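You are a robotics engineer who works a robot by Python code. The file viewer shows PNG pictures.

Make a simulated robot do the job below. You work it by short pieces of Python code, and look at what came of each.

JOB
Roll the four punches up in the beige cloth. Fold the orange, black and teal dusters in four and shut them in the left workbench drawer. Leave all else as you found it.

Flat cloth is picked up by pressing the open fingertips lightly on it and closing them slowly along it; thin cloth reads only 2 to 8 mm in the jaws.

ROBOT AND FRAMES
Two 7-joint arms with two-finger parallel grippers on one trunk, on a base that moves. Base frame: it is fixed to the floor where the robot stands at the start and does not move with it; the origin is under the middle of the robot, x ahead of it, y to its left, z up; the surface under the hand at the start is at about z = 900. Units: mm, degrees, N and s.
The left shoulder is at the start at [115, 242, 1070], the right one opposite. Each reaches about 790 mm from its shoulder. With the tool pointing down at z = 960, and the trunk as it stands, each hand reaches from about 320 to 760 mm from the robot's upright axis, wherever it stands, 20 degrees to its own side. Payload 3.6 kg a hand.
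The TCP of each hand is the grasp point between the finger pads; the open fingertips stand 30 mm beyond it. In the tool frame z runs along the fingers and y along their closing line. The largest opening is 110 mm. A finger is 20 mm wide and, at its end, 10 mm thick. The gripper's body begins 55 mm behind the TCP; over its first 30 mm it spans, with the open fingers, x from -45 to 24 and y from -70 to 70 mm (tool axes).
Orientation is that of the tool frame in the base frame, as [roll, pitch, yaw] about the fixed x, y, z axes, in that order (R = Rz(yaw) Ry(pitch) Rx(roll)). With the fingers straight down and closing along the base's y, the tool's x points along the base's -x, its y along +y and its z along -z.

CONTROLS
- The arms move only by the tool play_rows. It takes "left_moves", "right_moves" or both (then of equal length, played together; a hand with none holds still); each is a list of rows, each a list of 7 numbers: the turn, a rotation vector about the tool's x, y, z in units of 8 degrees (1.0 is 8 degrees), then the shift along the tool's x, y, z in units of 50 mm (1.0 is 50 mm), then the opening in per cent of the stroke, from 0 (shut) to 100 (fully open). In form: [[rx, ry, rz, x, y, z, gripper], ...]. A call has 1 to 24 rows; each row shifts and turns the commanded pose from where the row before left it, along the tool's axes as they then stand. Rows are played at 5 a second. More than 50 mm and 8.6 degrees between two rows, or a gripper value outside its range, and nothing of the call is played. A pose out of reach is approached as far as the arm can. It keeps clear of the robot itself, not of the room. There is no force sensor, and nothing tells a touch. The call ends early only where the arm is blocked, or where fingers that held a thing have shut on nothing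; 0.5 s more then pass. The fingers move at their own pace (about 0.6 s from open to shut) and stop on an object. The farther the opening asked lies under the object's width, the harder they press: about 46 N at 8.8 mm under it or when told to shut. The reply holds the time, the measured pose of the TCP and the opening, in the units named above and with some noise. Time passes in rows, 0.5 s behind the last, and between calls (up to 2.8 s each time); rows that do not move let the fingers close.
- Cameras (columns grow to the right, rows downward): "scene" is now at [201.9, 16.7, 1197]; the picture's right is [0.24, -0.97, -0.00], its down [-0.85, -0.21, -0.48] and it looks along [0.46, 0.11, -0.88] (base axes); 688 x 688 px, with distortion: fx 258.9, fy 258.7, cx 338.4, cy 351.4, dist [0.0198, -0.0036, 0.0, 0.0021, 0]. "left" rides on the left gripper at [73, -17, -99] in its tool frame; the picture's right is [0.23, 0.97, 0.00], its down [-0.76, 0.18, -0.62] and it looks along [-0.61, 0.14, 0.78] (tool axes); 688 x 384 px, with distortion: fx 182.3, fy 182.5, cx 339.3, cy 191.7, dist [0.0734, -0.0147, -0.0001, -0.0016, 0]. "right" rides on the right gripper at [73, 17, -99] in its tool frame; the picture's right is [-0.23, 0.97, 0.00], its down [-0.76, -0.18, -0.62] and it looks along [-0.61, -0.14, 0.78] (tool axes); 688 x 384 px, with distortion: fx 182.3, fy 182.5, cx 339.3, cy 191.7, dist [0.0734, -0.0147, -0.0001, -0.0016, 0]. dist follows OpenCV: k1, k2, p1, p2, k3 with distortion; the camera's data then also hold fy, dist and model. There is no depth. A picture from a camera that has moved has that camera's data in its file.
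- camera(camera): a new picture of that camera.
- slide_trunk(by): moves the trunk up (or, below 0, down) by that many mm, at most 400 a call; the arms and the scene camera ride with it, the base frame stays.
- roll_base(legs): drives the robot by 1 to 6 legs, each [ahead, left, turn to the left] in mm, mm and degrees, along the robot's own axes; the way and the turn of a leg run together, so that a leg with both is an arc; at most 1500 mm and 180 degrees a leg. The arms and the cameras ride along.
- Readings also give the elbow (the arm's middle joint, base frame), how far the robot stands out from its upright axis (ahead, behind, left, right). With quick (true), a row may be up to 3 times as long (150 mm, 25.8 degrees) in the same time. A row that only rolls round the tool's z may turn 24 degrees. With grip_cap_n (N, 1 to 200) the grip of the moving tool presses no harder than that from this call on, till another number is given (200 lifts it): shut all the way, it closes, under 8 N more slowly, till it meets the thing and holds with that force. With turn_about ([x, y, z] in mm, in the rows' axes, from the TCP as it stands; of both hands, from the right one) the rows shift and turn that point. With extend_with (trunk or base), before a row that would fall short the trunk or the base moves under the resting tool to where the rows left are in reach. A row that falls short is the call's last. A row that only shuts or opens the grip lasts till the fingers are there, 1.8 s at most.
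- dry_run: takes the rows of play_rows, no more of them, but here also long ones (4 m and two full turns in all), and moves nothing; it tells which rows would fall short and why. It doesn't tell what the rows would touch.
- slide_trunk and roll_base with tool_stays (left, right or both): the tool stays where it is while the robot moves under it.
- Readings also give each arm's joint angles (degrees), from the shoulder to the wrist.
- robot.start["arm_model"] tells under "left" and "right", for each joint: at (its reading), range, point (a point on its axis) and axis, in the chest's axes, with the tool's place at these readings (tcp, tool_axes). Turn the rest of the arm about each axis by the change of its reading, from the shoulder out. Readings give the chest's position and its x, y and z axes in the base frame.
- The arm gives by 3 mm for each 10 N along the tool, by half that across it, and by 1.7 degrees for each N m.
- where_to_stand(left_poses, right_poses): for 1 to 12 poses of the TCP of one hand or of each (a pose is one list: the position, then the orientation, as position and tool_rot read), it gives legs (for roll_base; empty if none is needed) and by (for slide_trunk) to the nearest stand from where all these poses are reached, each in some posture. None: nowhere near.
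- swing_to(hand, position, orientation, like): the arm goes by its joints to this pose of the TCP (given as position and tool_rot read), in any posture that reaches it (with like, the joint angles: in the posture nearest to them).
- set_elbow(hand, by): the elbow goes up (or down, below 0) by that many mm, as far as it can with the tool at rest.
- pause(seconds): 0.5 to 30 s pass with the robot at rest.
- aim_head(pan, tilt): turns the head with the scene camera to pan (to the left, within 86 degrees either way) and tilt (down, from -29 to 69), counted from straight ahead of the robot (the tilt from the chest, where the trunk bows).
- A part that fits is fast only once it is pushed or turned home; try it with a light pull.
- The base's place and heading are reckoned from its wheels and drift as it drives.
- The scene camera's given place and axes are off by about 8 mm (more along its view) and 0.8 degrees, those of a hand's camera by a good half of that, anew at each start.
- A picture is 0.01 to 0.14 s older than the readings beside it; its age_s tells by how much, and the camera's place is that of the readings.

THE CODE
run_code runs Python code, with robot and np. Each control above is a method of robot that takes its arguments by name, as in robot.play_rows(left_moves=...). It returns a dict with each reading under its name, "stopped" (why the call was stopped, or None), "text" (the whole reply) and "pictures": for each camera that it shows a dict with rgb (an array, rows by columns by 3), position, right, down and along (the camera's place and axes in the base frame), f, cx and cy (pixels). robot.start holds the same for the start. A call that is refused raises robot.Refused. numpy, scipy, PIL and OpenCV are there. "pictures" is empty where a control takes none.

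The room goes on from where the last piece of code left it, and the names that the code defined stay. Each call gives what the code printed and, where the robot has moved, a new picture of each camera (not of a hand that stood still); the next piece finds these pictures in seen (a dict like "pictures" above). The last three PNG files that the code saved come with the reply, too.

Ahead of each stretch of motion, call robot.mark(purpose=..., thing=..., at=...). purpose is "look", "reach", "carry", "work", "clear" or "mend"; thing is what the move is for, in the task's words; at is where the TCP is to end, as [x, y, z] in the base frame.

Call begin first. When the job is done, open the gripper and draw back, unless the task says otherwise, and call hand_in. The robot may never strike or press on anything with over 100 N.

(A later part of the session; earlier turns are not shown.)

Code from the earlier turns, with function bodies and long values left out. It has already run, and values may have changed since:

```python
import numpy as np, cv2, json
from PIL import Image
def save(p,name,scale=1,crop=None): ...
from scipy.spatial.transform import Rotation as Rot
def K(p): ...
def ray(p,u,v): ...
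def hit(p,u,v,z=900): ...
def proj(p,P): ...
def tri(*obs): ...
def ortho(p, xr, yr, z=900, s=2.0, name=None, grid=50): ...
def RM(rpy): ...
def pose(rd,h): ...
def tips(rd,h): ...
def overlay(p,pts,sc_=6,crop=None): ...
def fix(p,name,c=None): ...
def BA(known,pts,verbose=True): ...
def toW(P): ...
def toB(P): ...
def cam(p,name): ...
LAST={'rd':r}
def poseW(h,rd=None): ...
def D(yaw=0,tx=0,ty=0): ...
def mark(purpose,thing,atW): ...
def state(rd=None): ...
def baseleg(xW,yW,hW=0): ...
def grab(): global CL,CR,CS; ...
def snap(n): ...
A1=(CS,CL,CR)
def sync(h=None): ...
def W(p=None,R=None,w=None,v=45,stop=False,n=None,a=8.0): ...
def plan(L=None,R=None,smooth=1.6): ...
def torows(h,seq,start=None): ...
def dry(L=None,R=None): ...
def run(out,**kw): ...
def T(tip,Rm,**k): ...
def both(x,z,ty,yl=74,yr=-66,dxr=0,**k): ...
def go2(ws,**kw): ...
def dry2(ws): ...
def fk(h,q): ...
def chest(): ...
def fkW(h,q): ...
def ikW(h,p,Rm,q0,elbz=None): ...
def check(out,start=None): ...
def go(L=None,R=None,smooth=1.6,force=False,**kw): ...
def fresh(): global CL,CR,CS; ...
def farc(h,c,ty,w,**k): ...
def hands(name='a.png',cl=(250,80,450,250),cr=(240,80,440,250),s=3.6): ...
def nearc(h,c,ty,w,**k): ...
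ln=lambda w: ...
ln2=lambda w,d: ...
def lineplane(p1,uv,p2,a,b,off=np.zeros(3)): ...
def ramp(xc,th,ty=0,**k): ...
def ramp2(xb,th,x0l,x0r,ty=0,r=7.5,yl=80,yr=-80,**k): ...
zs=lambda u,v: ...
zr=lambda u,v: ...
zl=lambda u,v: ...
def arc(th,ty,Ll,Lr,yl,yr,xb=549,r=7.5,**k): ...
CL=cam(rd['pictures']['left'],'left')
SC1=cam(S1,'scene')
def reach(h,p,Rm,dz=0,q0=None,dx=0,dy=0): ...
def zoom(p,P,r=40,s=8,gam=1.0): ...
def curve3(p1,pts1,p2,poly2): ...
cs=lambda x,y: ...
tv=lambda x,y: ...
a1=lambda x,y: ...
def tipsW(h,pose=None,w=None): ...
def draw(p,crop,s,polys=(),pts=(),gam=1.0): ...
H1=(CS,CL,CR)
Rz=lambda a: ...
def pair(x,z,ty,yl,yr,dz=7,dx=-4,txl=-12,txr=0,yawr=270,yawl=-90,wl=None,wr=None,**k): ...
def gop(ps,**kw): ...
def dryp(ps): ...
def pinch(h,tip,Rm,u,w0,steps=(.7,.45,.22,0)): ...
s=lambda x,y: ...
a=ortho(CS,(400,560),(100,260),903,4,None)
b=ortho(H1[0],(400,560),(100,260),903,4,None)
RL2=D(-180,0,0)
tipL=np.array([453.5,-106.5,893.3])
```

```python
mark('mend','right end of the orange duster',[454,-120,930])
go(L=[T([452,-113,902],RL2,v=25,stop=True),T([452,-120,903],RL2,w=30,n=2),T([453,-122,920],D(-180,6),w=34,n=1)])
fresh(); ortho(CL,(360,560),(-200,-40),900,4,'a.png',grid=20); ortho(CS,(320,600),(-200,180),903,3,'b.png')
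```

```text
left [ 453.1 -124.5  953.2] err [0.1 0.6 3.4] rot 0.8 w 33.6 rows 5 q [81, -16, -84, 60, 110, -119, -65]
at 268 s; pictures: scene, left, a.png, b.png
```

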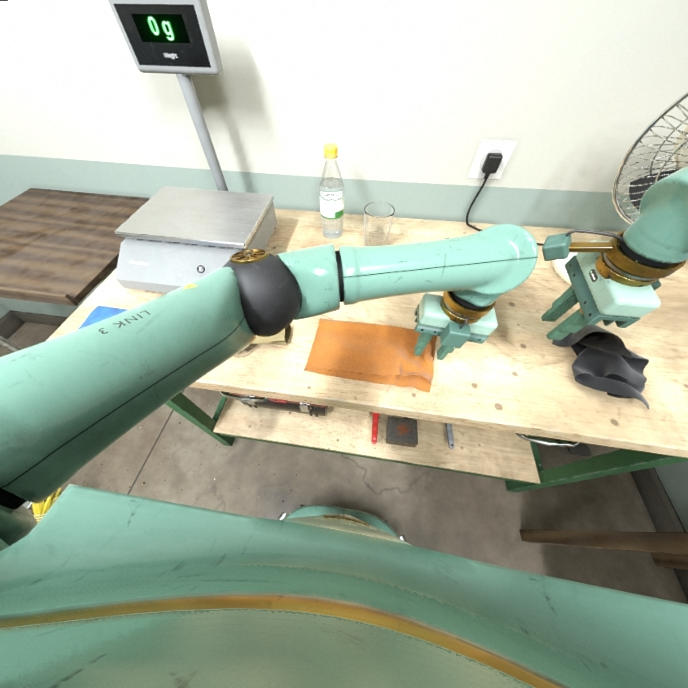

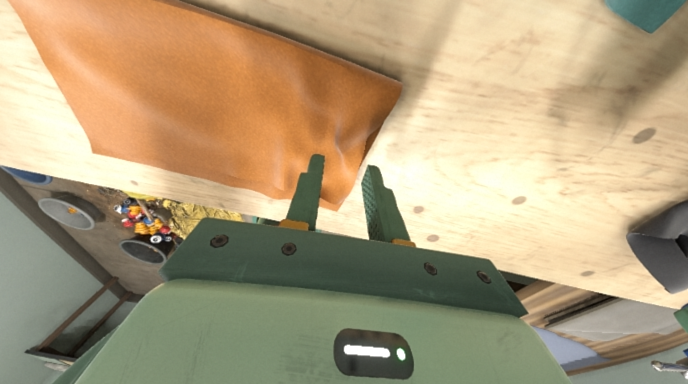

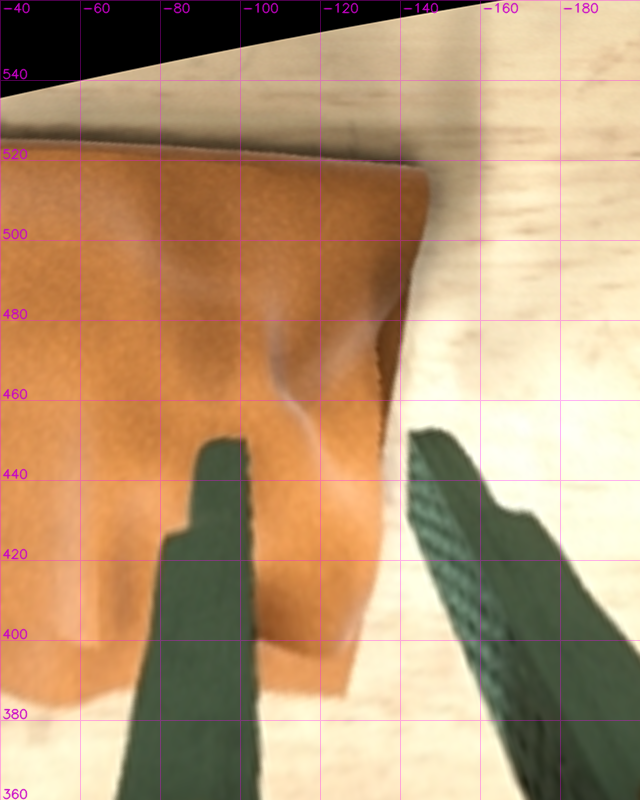

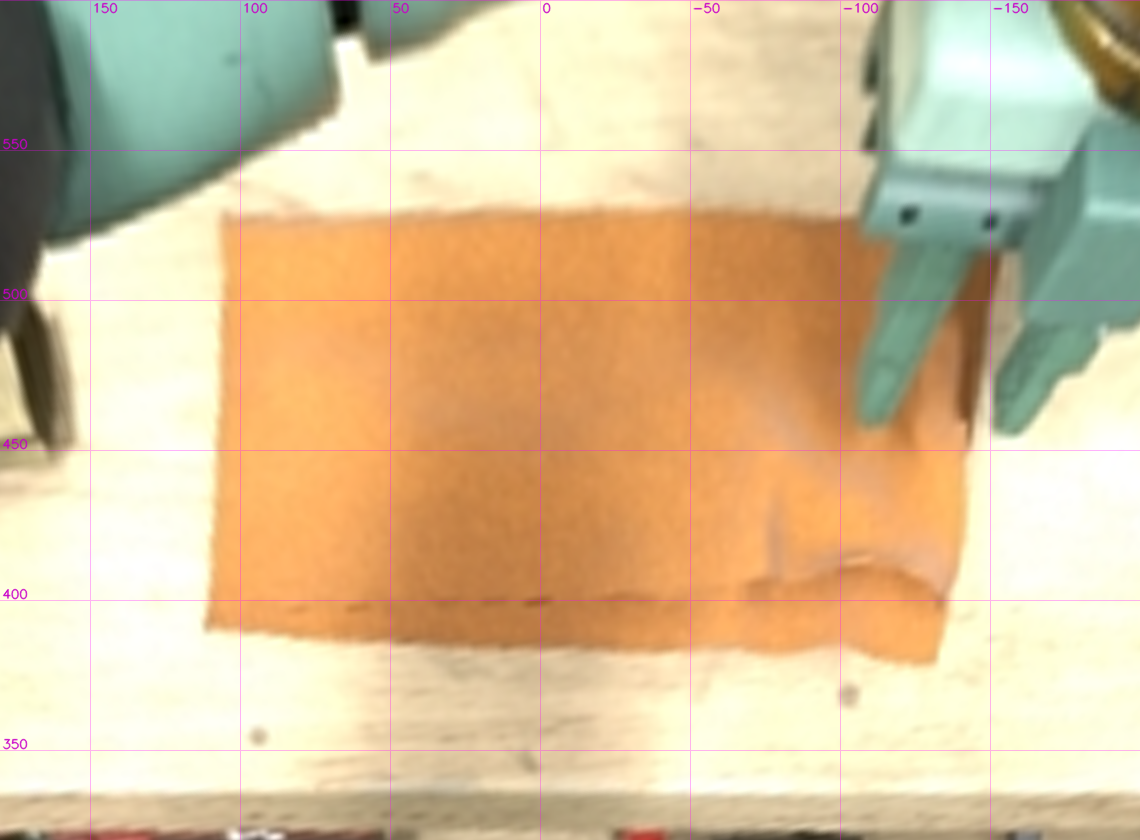

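```python
Rt=lambda th:Rz(-9)@D(-180,th)
un=Rz(-9)@np.array([0,1.,0]); e=np.array([454,-136.,0])
c=e+un*(18-5)
mark('reach','right end of the orange duster',c+[0,0,930])
go(L=[T(c+[0,0,912],Rt(7),w=36,n=1),T(c+[0,0,894.5],Rt(7),v=12)])
p,Rm=poseW('left'); print(p+30*Rm[:,2]); print(tipsW('left'))
fresh()
Image.fromarray(np.hstack([draw(CL,(285,100,405,220),6),draw(CS,(370,300,490,420),6)])).save('a.png')
```

```text
left [ 455.9 -126.2  930.5] err [0.4 0.6 6.2] rot 0.9 w 36.3 rows 3 q [78, -17, -84, 57, 104, -118, -77]
[ 456.9 -122.7  900.7]
[array([[ 463.9, -142.1,  898.7],
       [ 444.1, -138.9,  898.4],
       [ 442.5, -148.7,  897.2],
       [ 462.3, -151.9,  897.5]]), array([[ 469.6, -106.6,  903. ],
       [ 449.9, -103.3,  902.7],
       [ 451.5,  -93.5,  903.9],
       [ 471.2,  -96.8,  904.2]])]
at 269 s; pictures: scene, left, a.png
```

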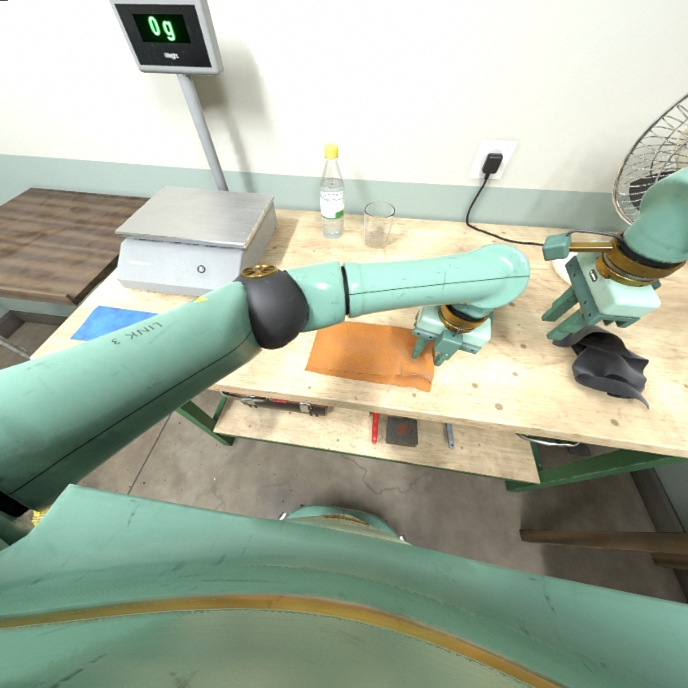

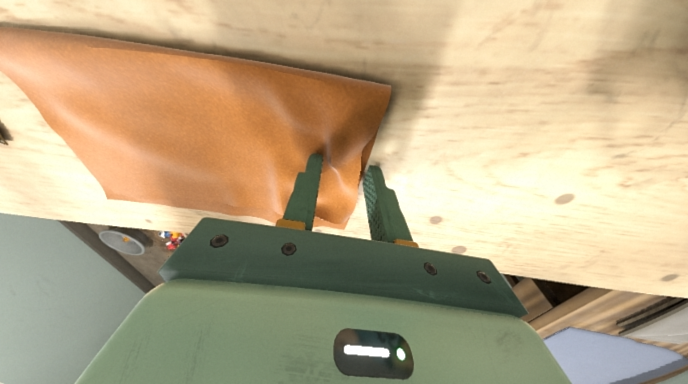

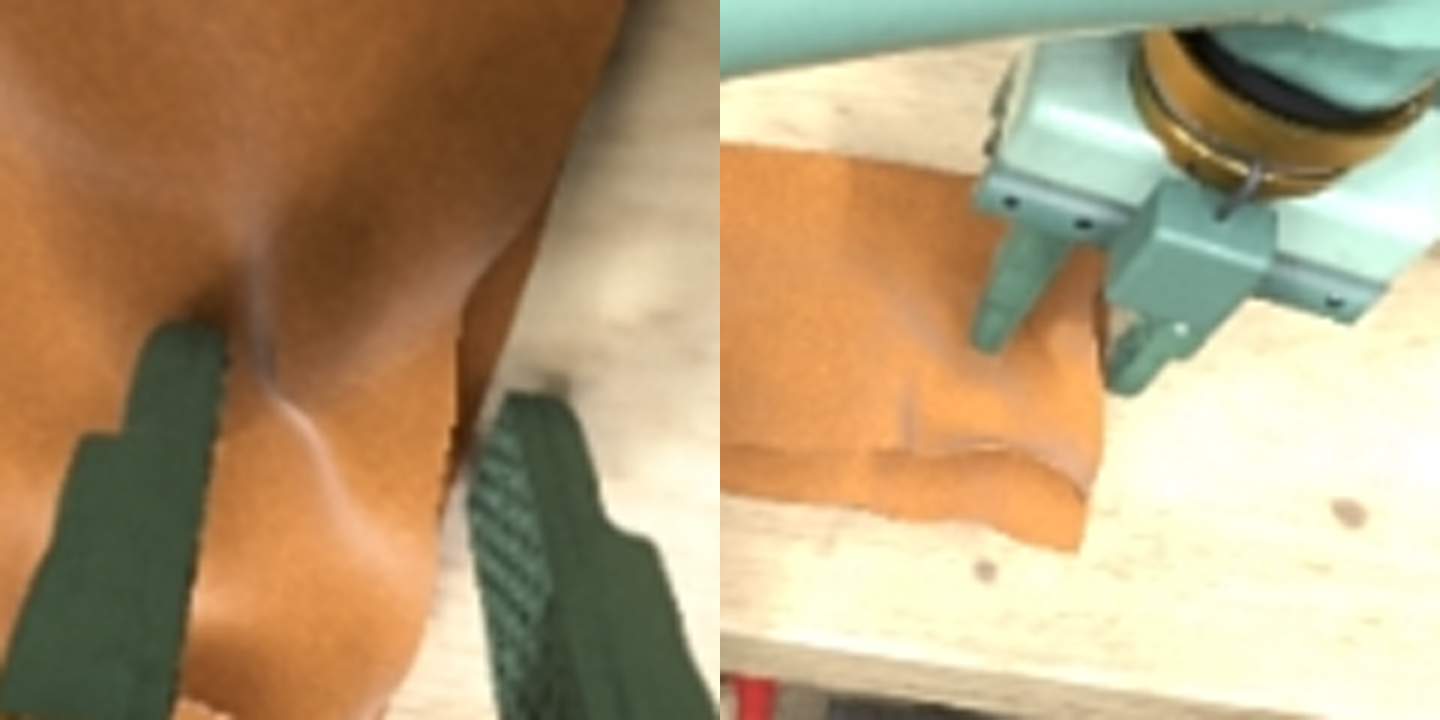

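```python
def pinch2(e,un,yaw,zb,th,depth,out=5,fs=(1,.8,.6,.42,.26,.12,0),press=5.5):
    "edge point e, inward normal un; outer finger on the bench, inner one on a stack th thick; inner finger stays"
    w0=depth+out; ax=np.cross(un,[0,0,1.]); ws=[]
    for f in fs:
        w=w0*f; t=min(th/(w+8),0.1+0.02*max(th-2,0)); Rm=Rot.from_rotvec(ax*t).as_matrix()@D(yaw)
        ws.append(T(np.r_[(e+un*(depth-w/2))[:2],zb+(w/2+8)*t-press],Rm,w=w,n=1))
    return ws+[W(n=2)]
ws=pinch2(e,un,-189,897.5,2.1,31)
print([np.round(k['R'][:,2],3).tolist() for k in ws[:2]],Rt(7)[:,2].round(3).tolist())
go(L=ws,smooth=0)
fresh(); A=np.hstack([draw(CL,(285,100,405,220),6),draw(CS,(370,300,490,420),6)]); Image.fromarray(A).save('b.png')
mark('work','orange duster: second fold',[454,80,945])
go(L=[T([457,-97,930],Rt(0),v=25)])
fresh()
Image.fromarray(np.hstack([draw(CL,(255,60,435,240),4),draw(CS,(370,300,490,420),6)])).save('a.png')
```

```text
[[0.007, 0.047, -0.999], [0.009, 0.056, -0.998]] [0.019, 0.12, -0.993]
left [ 458.7 -109.1  928.7] err [ 0.3 -0.7  6. ] rot 0.6 w 3.4 rows 9 q [77, -13, -83, 62, 105, -117, -76]
left [457.5 -96.6 963.1] err [0.5 0.4 3.1] rot 0.7 w 3.4 rows 2 q [79, -6, -80, 72, 109, -118, -74]
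at 272 s; pictures: scene, left, b.png, a.png
```

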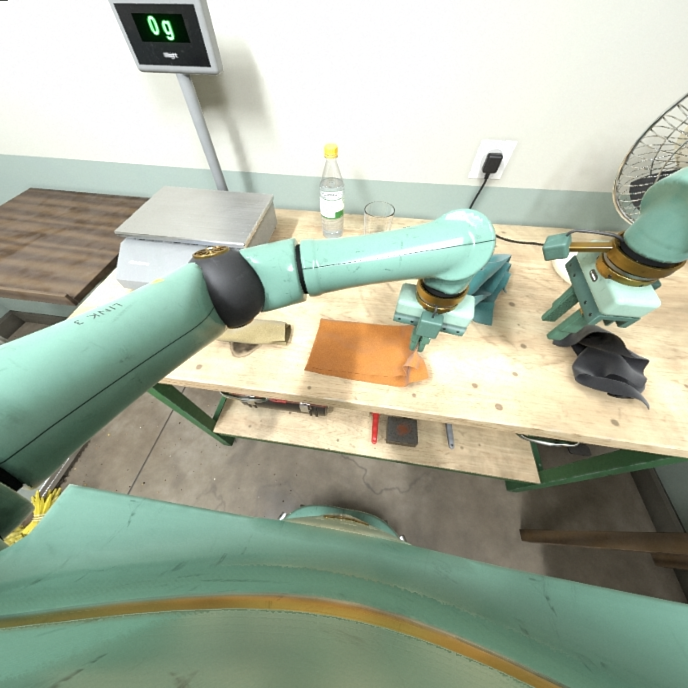

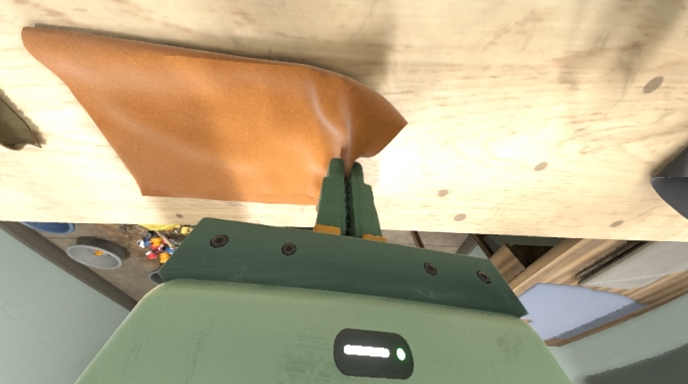

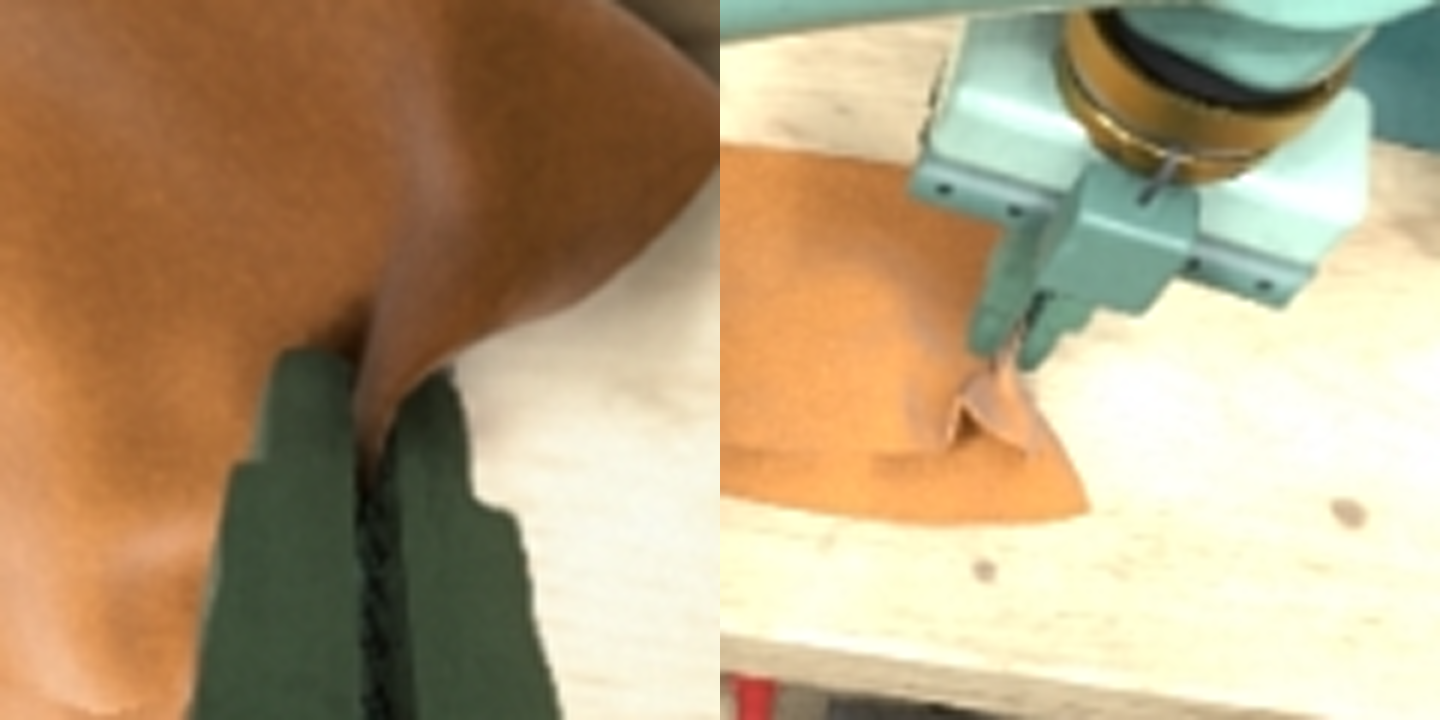

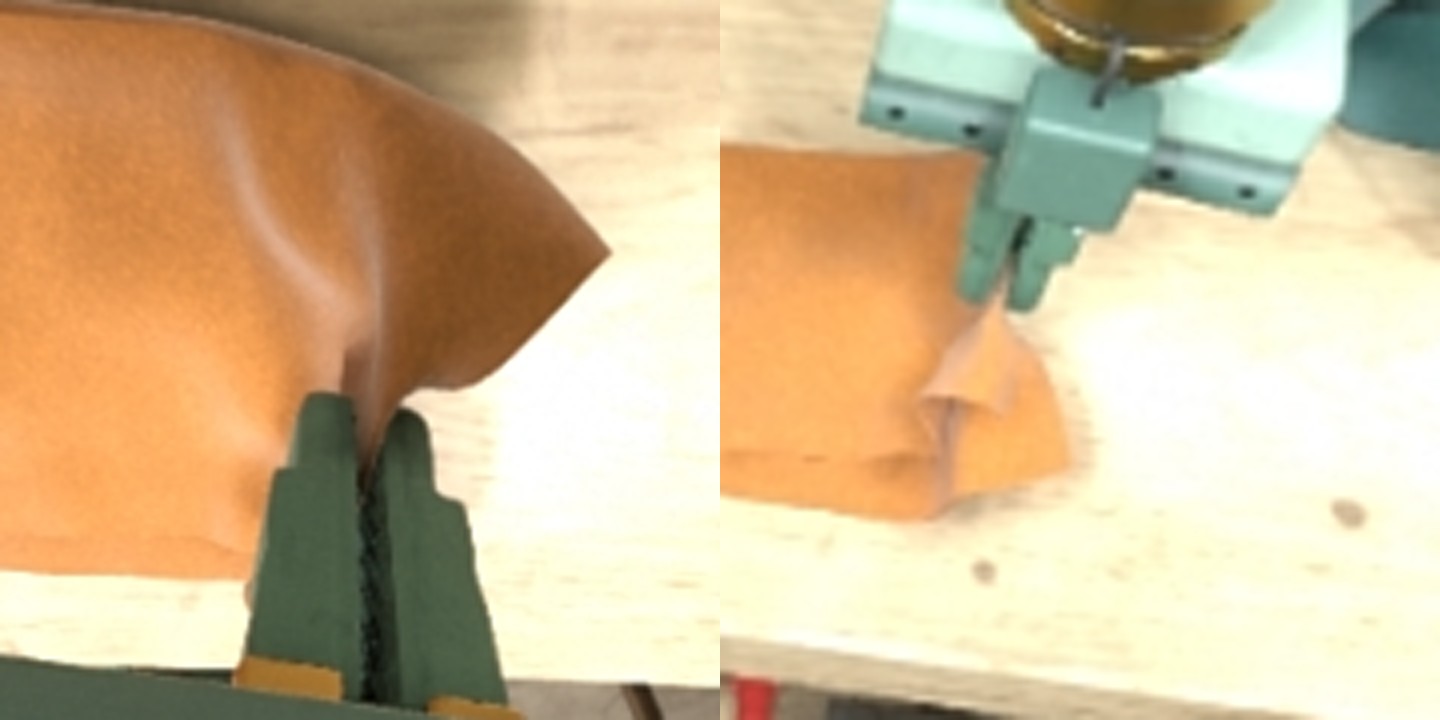

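```python
R2=lambda yaw,tx:Rz(yaw)@D(-180,tx)
go(L=[T([458,-66,962],R2(-7,-8),v=28),T([459,-18,976],R2(-5,-18),v=28),T([460,28,958],R2(-3,-28),v=28),T([461,58,920],R2(-2,-35),v=25)])
fresh(); ortho(CS,(320,600),(-160,200),905,3,'a.png'); save(CL,'b.png',2)
```

```text
left [462.2  75.6 947.5] err [0.6 0.4 2.9] rot 0.8 w 3.4 rows 8 q [53, 34, -53, 103, 105, -92, -102]
at 274 s; pictures: scene, left, a.png, b.png
```

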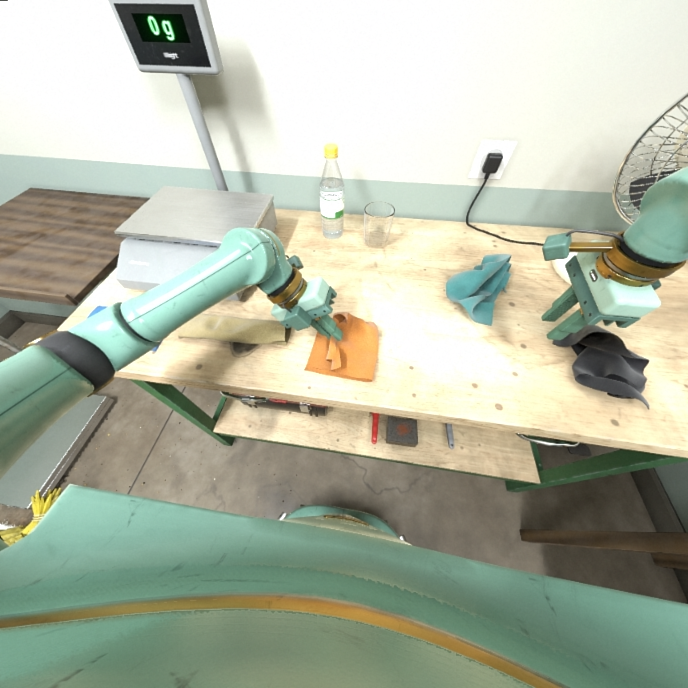

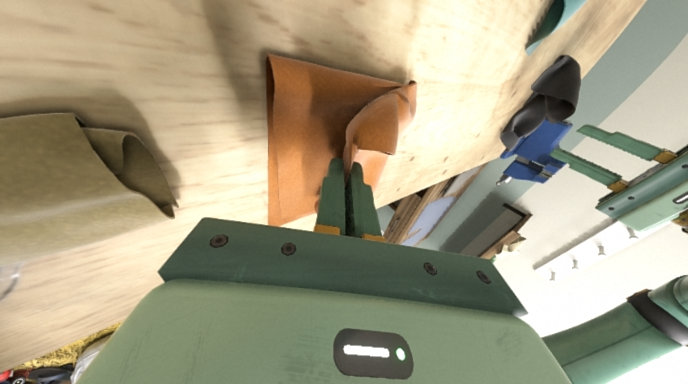

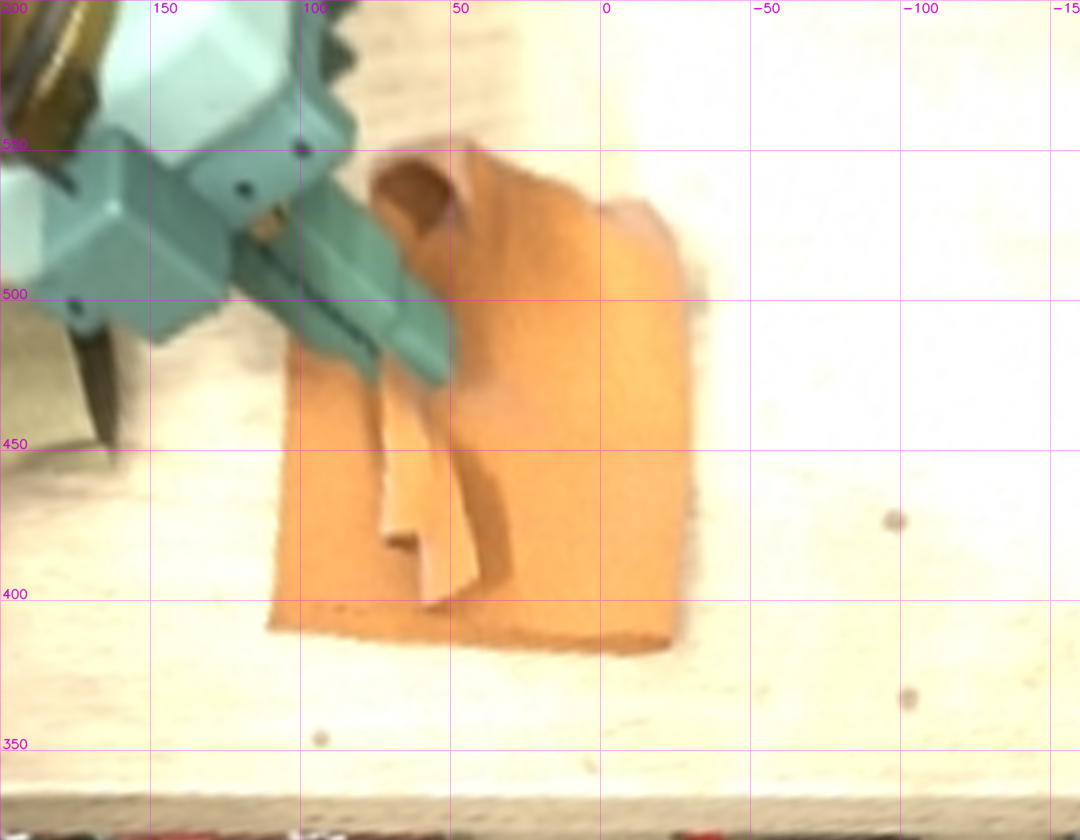

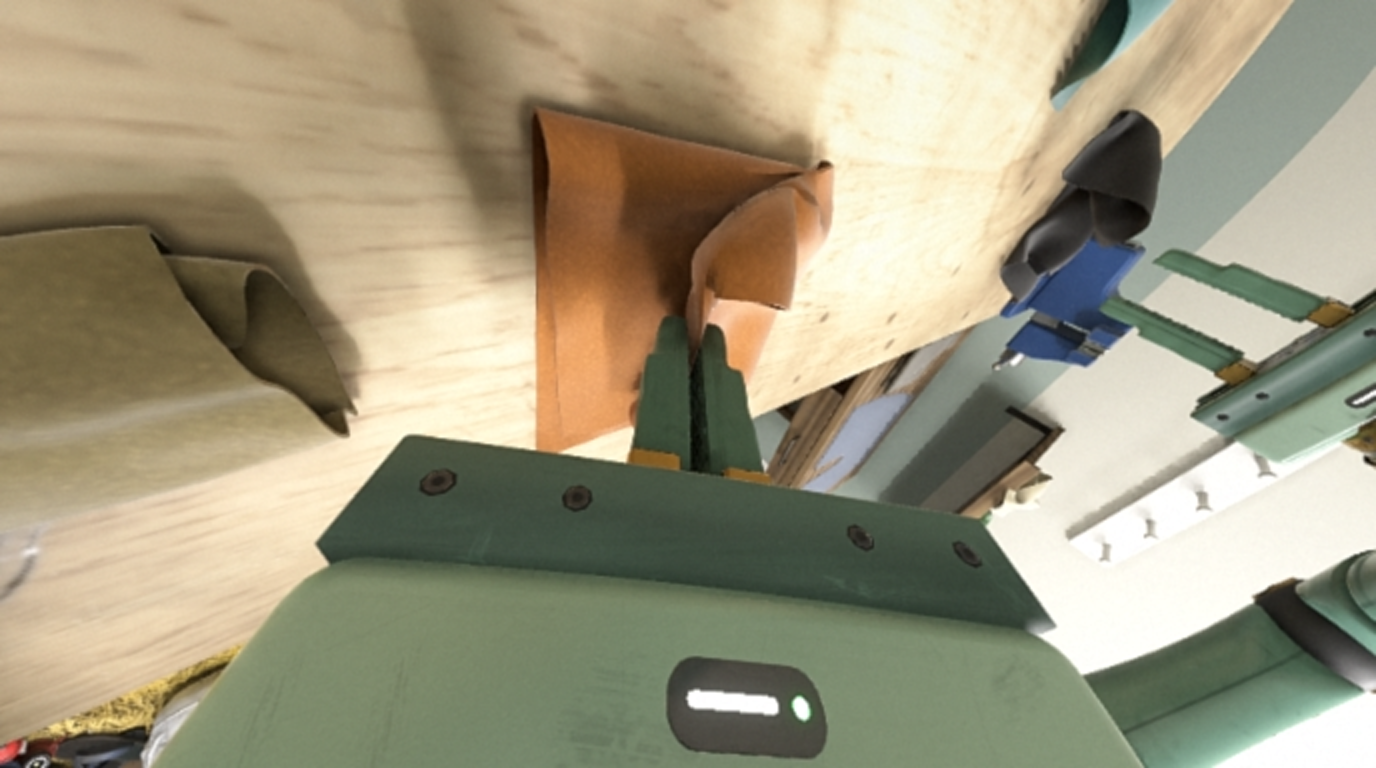

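```python
Rq=R2(-2,-35)
go(L=[T([461,82,916],Rq,v=15)])
mark('clear','orange duster',[440,150,1030])
go(L=[T([461,88,917],Rq,w=26,n=2),T([461,112,928],Rq,w=30,n=2),T([450,135,990],R2(10,-20),w=30)])
fresh(); ortho(CS,(320,600),(-160,200),905,3,'a.png'); save(CL,'b.png',2)
```

```text
left [462.6  99.1 943.4] err [ 1.  -0.1  2.8] rot 0.7 w 3.4 rows 2 q [51, 38, -52, 104, 107, -91, -105]
left [ 448.6  144.7 1020.5] err [ 0.4 -0.4  2.3] rot 0.5 w 30.4 rows 7 q [69, 45, -59, 115, 115, -106, -73]
at 278 s; pictures: scene, left, a.png, b.png
```

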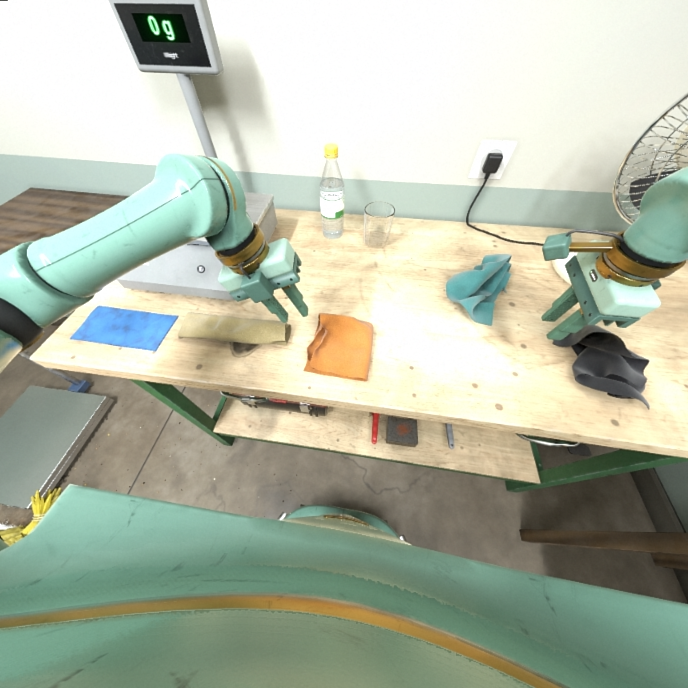

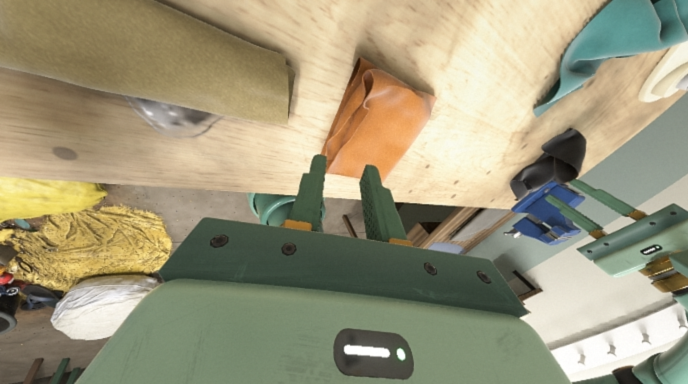

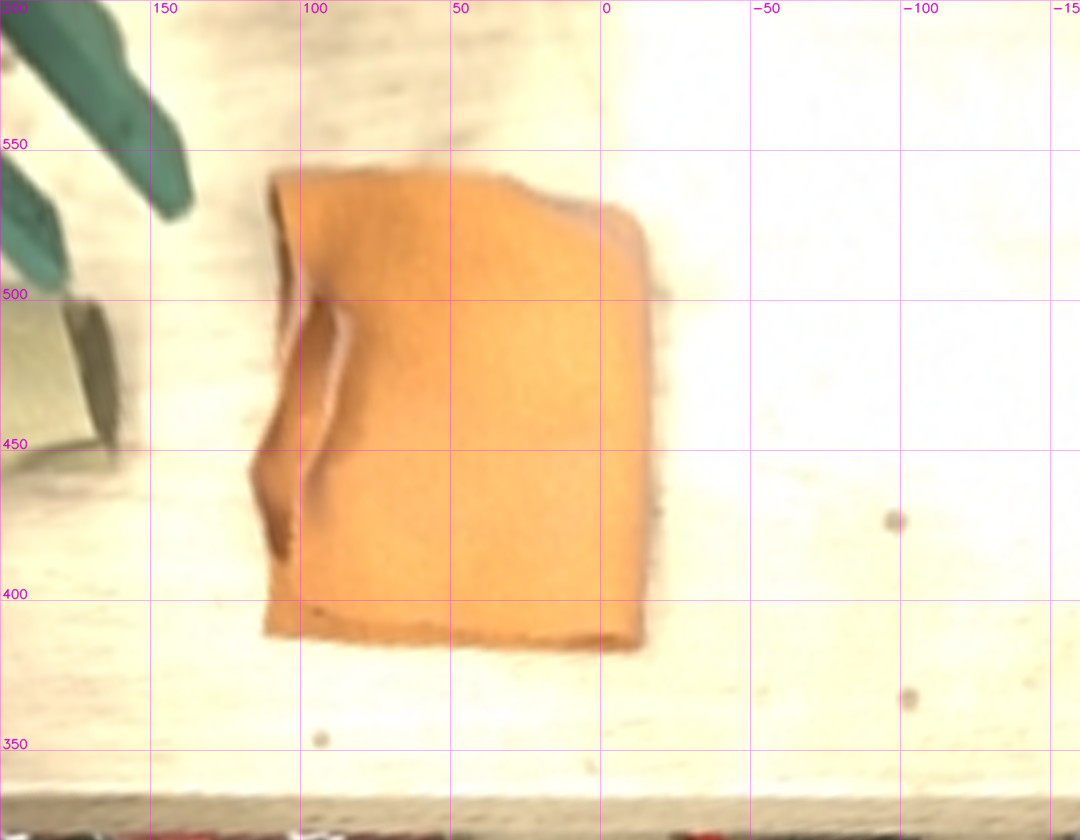

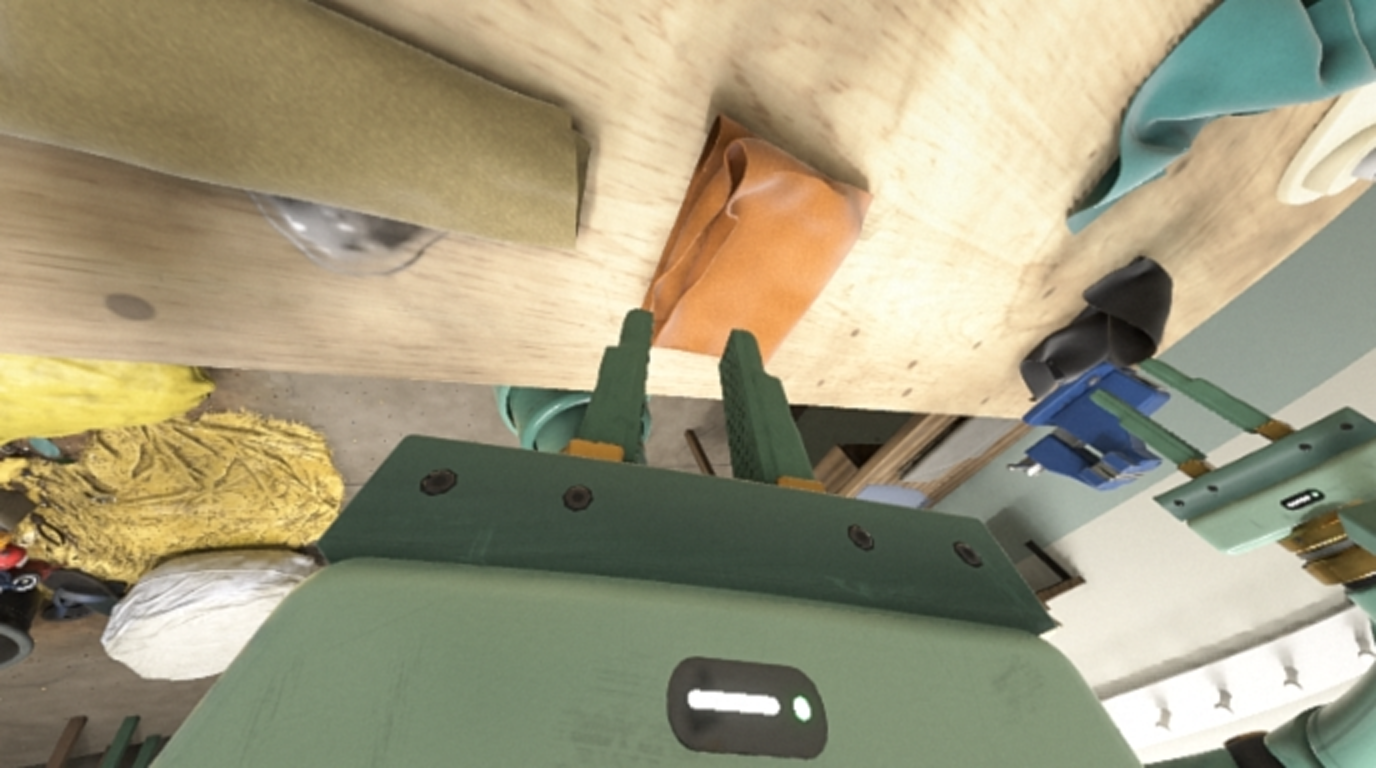

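```python
Image.fromarray(np.hstack([draw(CS,(295,300,385,390),9),draw(CL,(315,45,450,180),6)])).save('a.png')
Image.fromarray(np.hstack([draw(CS,(540,305,660,425),7,gam=.55),draw(H1[0],(540,305,660,425),7,gam=.55)])).save('b.png')
Image.fromarray(np.hstack([draw(SC1,(430,205,550,295),7,gam=.55),draw(A1[2],(0,150,210,280),4.846,gam=.55)[:630]])).save('c.png')
```

```text
at 278 s; pictures: a.png, b.png, c.png
```

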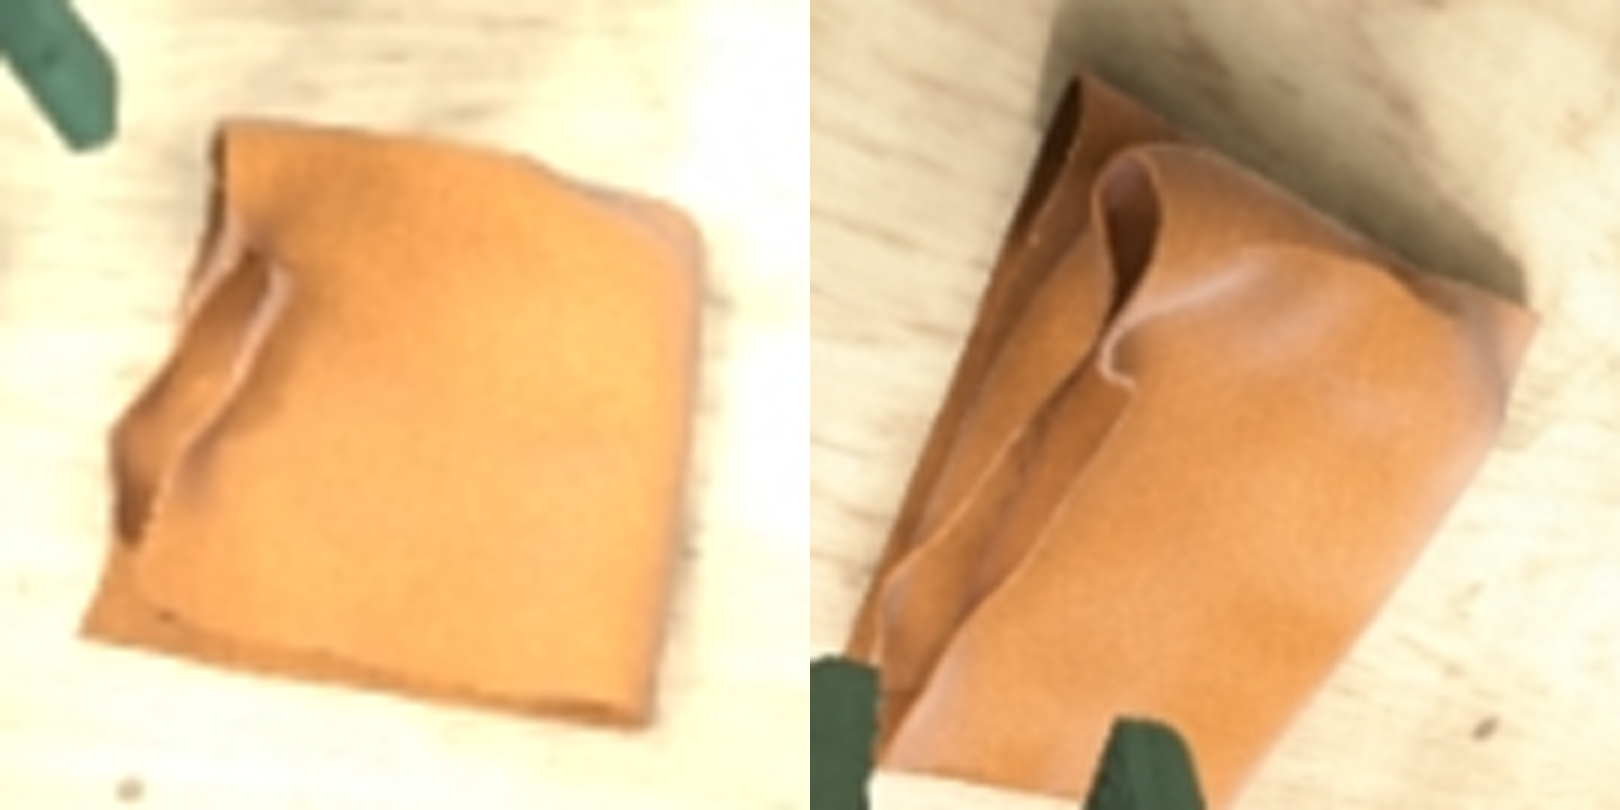

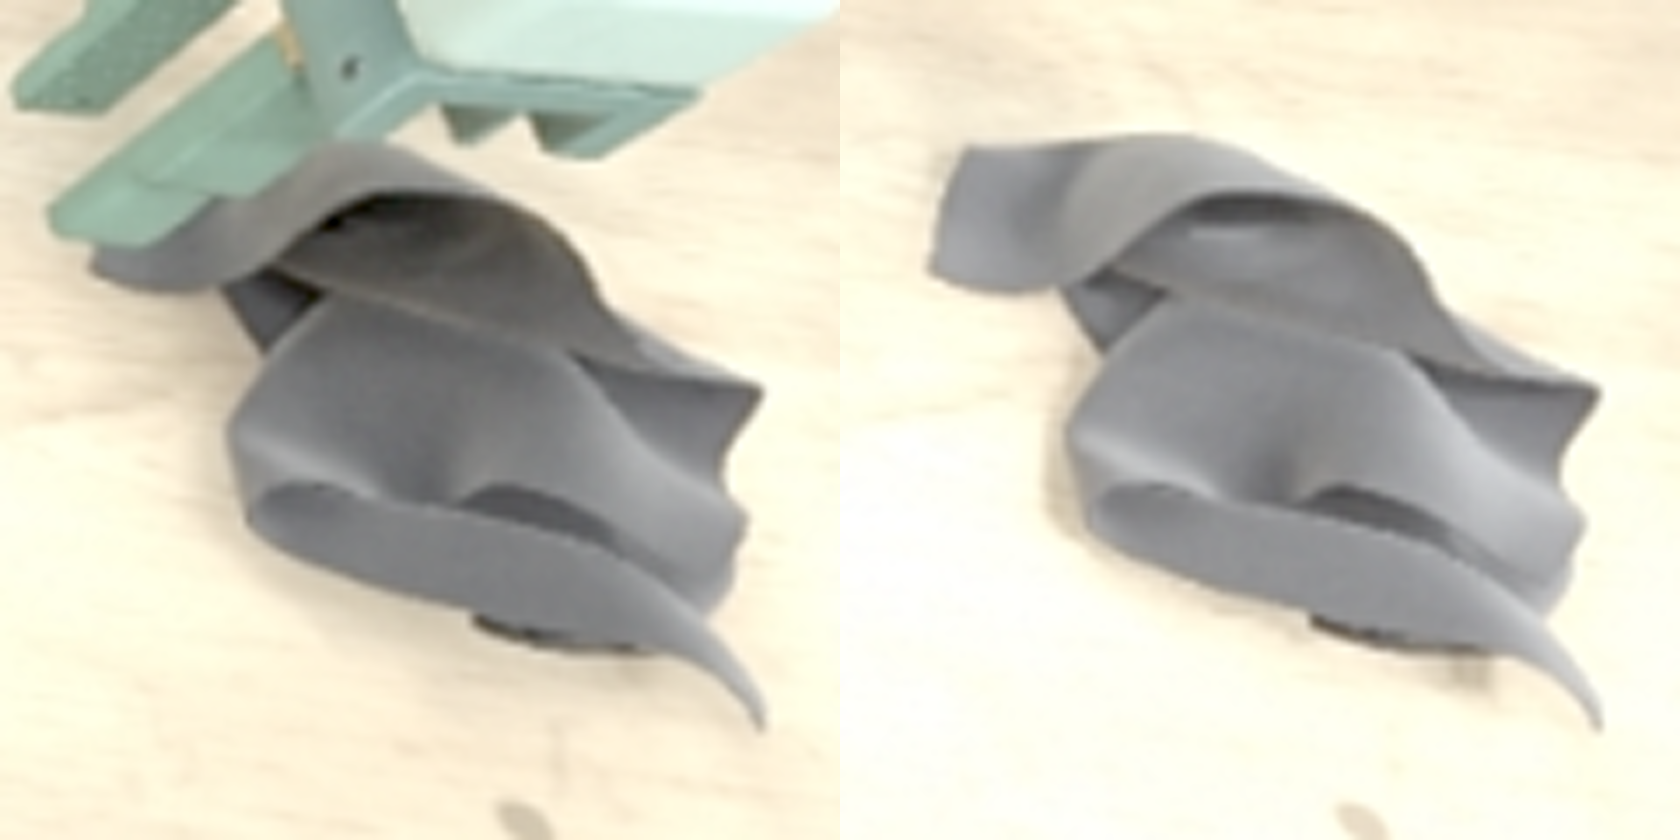

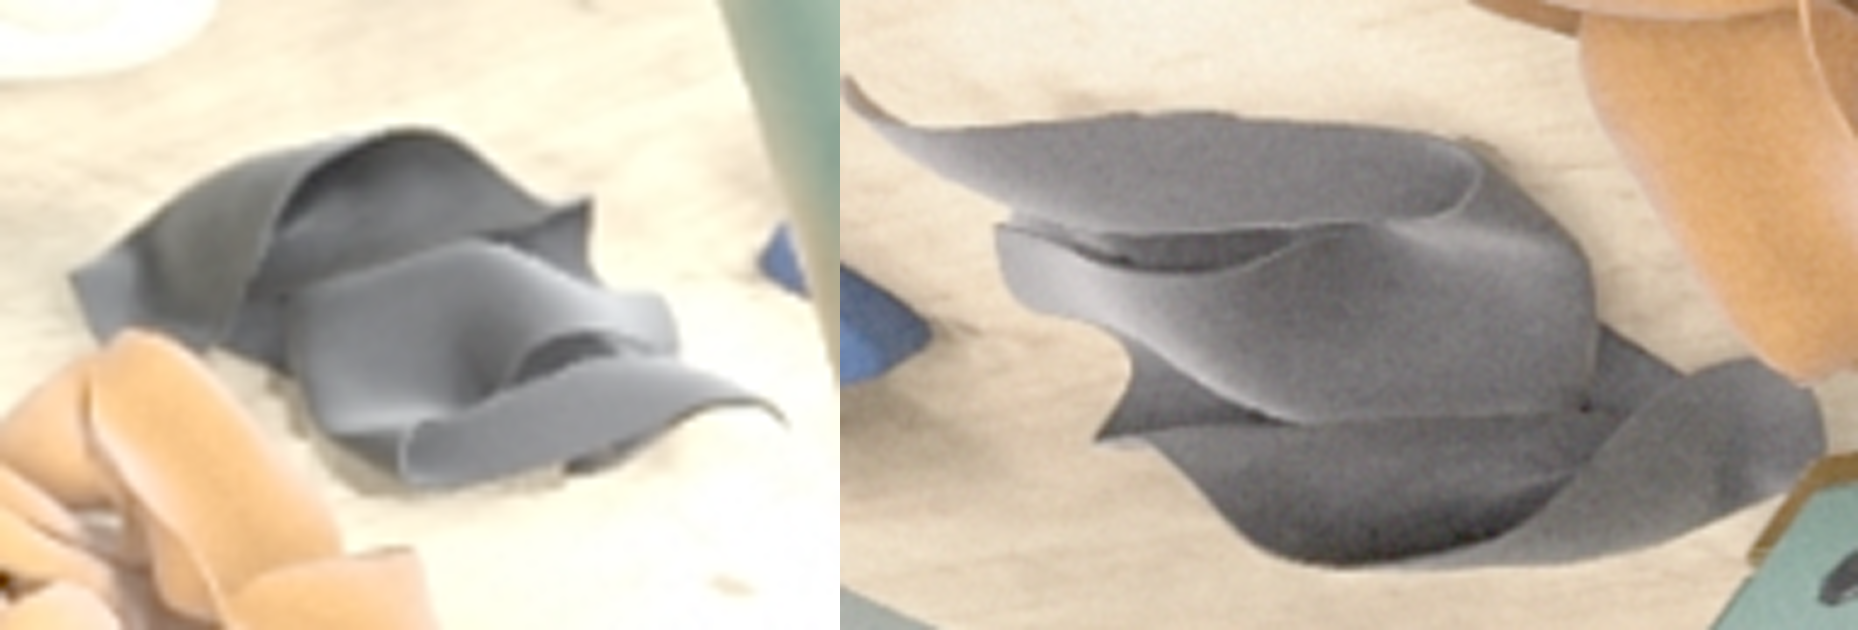

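```python
print('desk leg foot',hit(CS,523,537,0),'bench leg',hit(CS,510,488,0),'left leg',hit(CS,228,443,0))
print('fan base',hit(CS,553,262,905),hit(CS,600,298,905),hit(CS,650,282,905))
# fan head centre / rim
print('fan hub',tri((H1[0],640,186),(SC1,437,128)))
print(CL['position'],H1[2]['position'])
Image.fromarray(H1[2]['rgb']).resize((1376,768)).save('a.png'); save(CR,'b.png',2)
```

```text
desk leg foot [ 229.7 -758.6    0. ] bench leg [ 410.9 -746.8    0. ] left leg [408.3 612.8   0. ]
fan base [ 806.2 -467.1  905. ] [ 681.4 -533.7  905. ] [ 755.8 -671.6  905. ]
fan hub (array([ 726.9, -463.7, 1100.2]), [22.2, 22.2])
[ 515.   208.  1106.4] [ 490.6  -17.7 1481.1]
at 278 s; pictures: a.png, b.png
```

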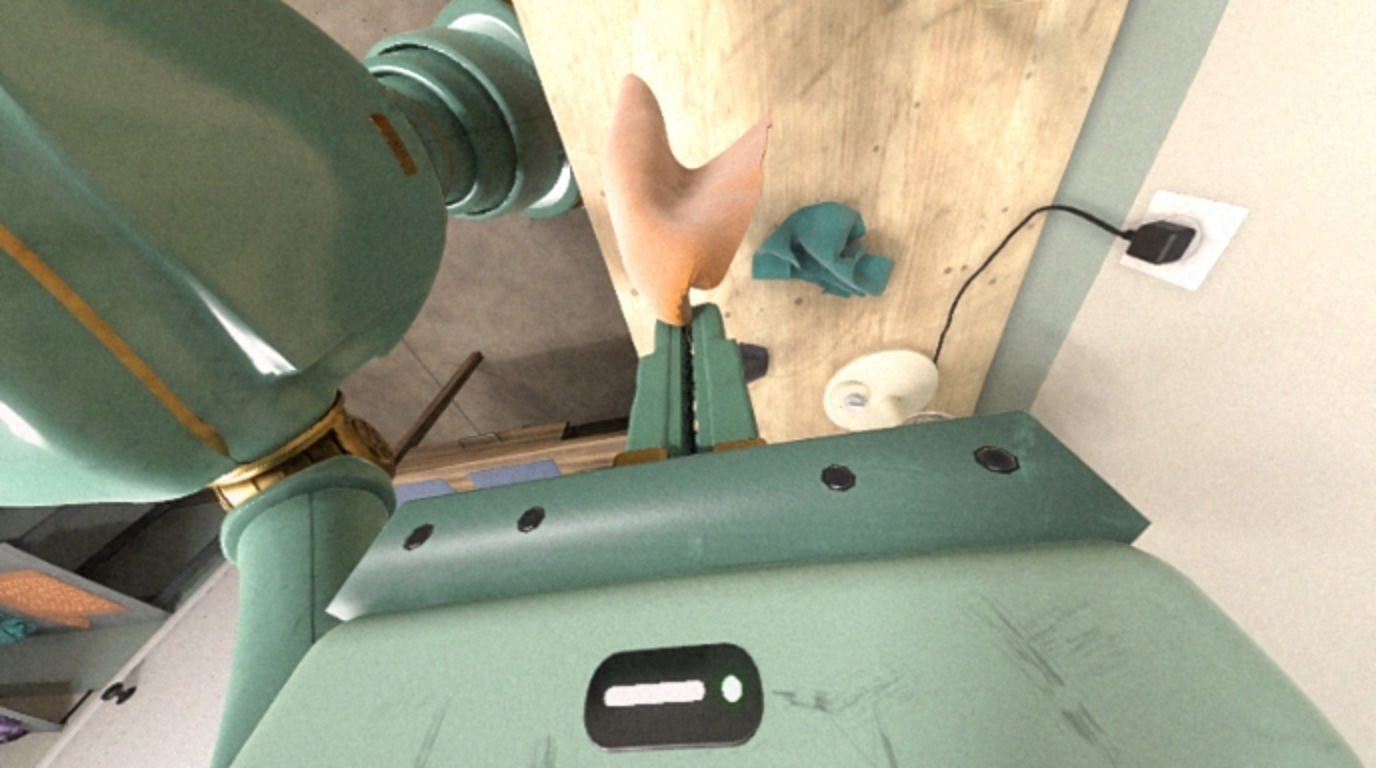

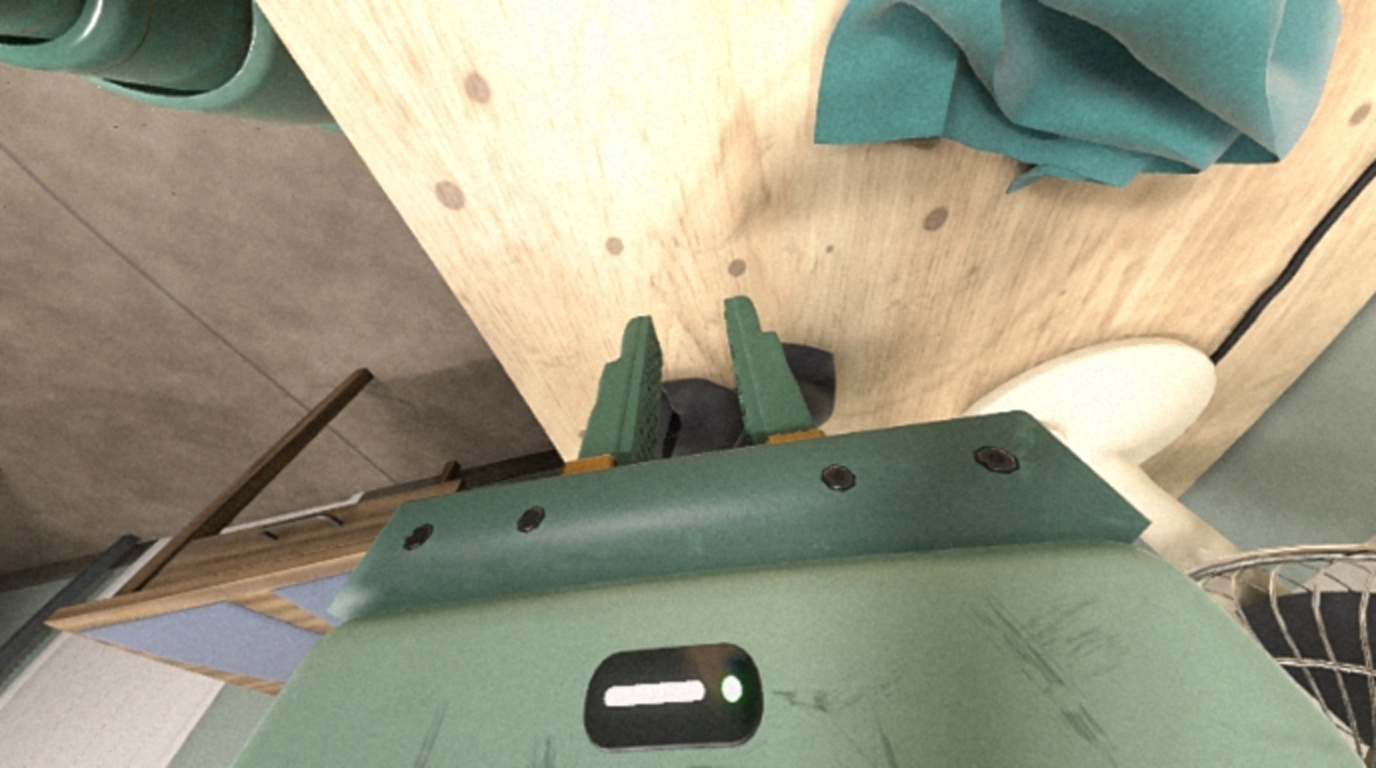

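```python
mark('reach','corner of the teal duster',[572,-266,935])
leg=baseleg(2,-176,-0.5); print(leg)
r=robot.roll_base(legs=[leg],tool_stays='right'); LAST['rd']=r; sync(); state(); print(r['stopped'])
fresh(); ortho(CS,(320,880),(-680,220),899,1.5,'a.png'); ortho(H1[0],(320,880),(-680,220),899,1.5,'b.png'); ortho(CR,(500,700),(-340,-180),902,5,'c.png',grid=20)
```

```text
[1.0663116452583594, -170.0108092244392, 0.0]
left [ 447.5  -27.7 1020.7] yaw,tx,ty [-169.3  -19.6   -4.1] w 30.4 q [69, 45, -59, 115, 115, -106, -73] elb [ 282.  270. 1124.]
right [ 472.9 -309.5 1032.5] yaw,tx,ty [-89.9  -0.5  -4.7] w 27.1 q [117, 31, -115, 106, -106, 84, -44] elb [ 331. -555. 1307.]
t 281.6 stopped None base [-57.0, -303.0, -6.1] chest [  45. -174. 1224.]
None
at 282 s; pictures: scene, left, a.png, b.png, c.png
```

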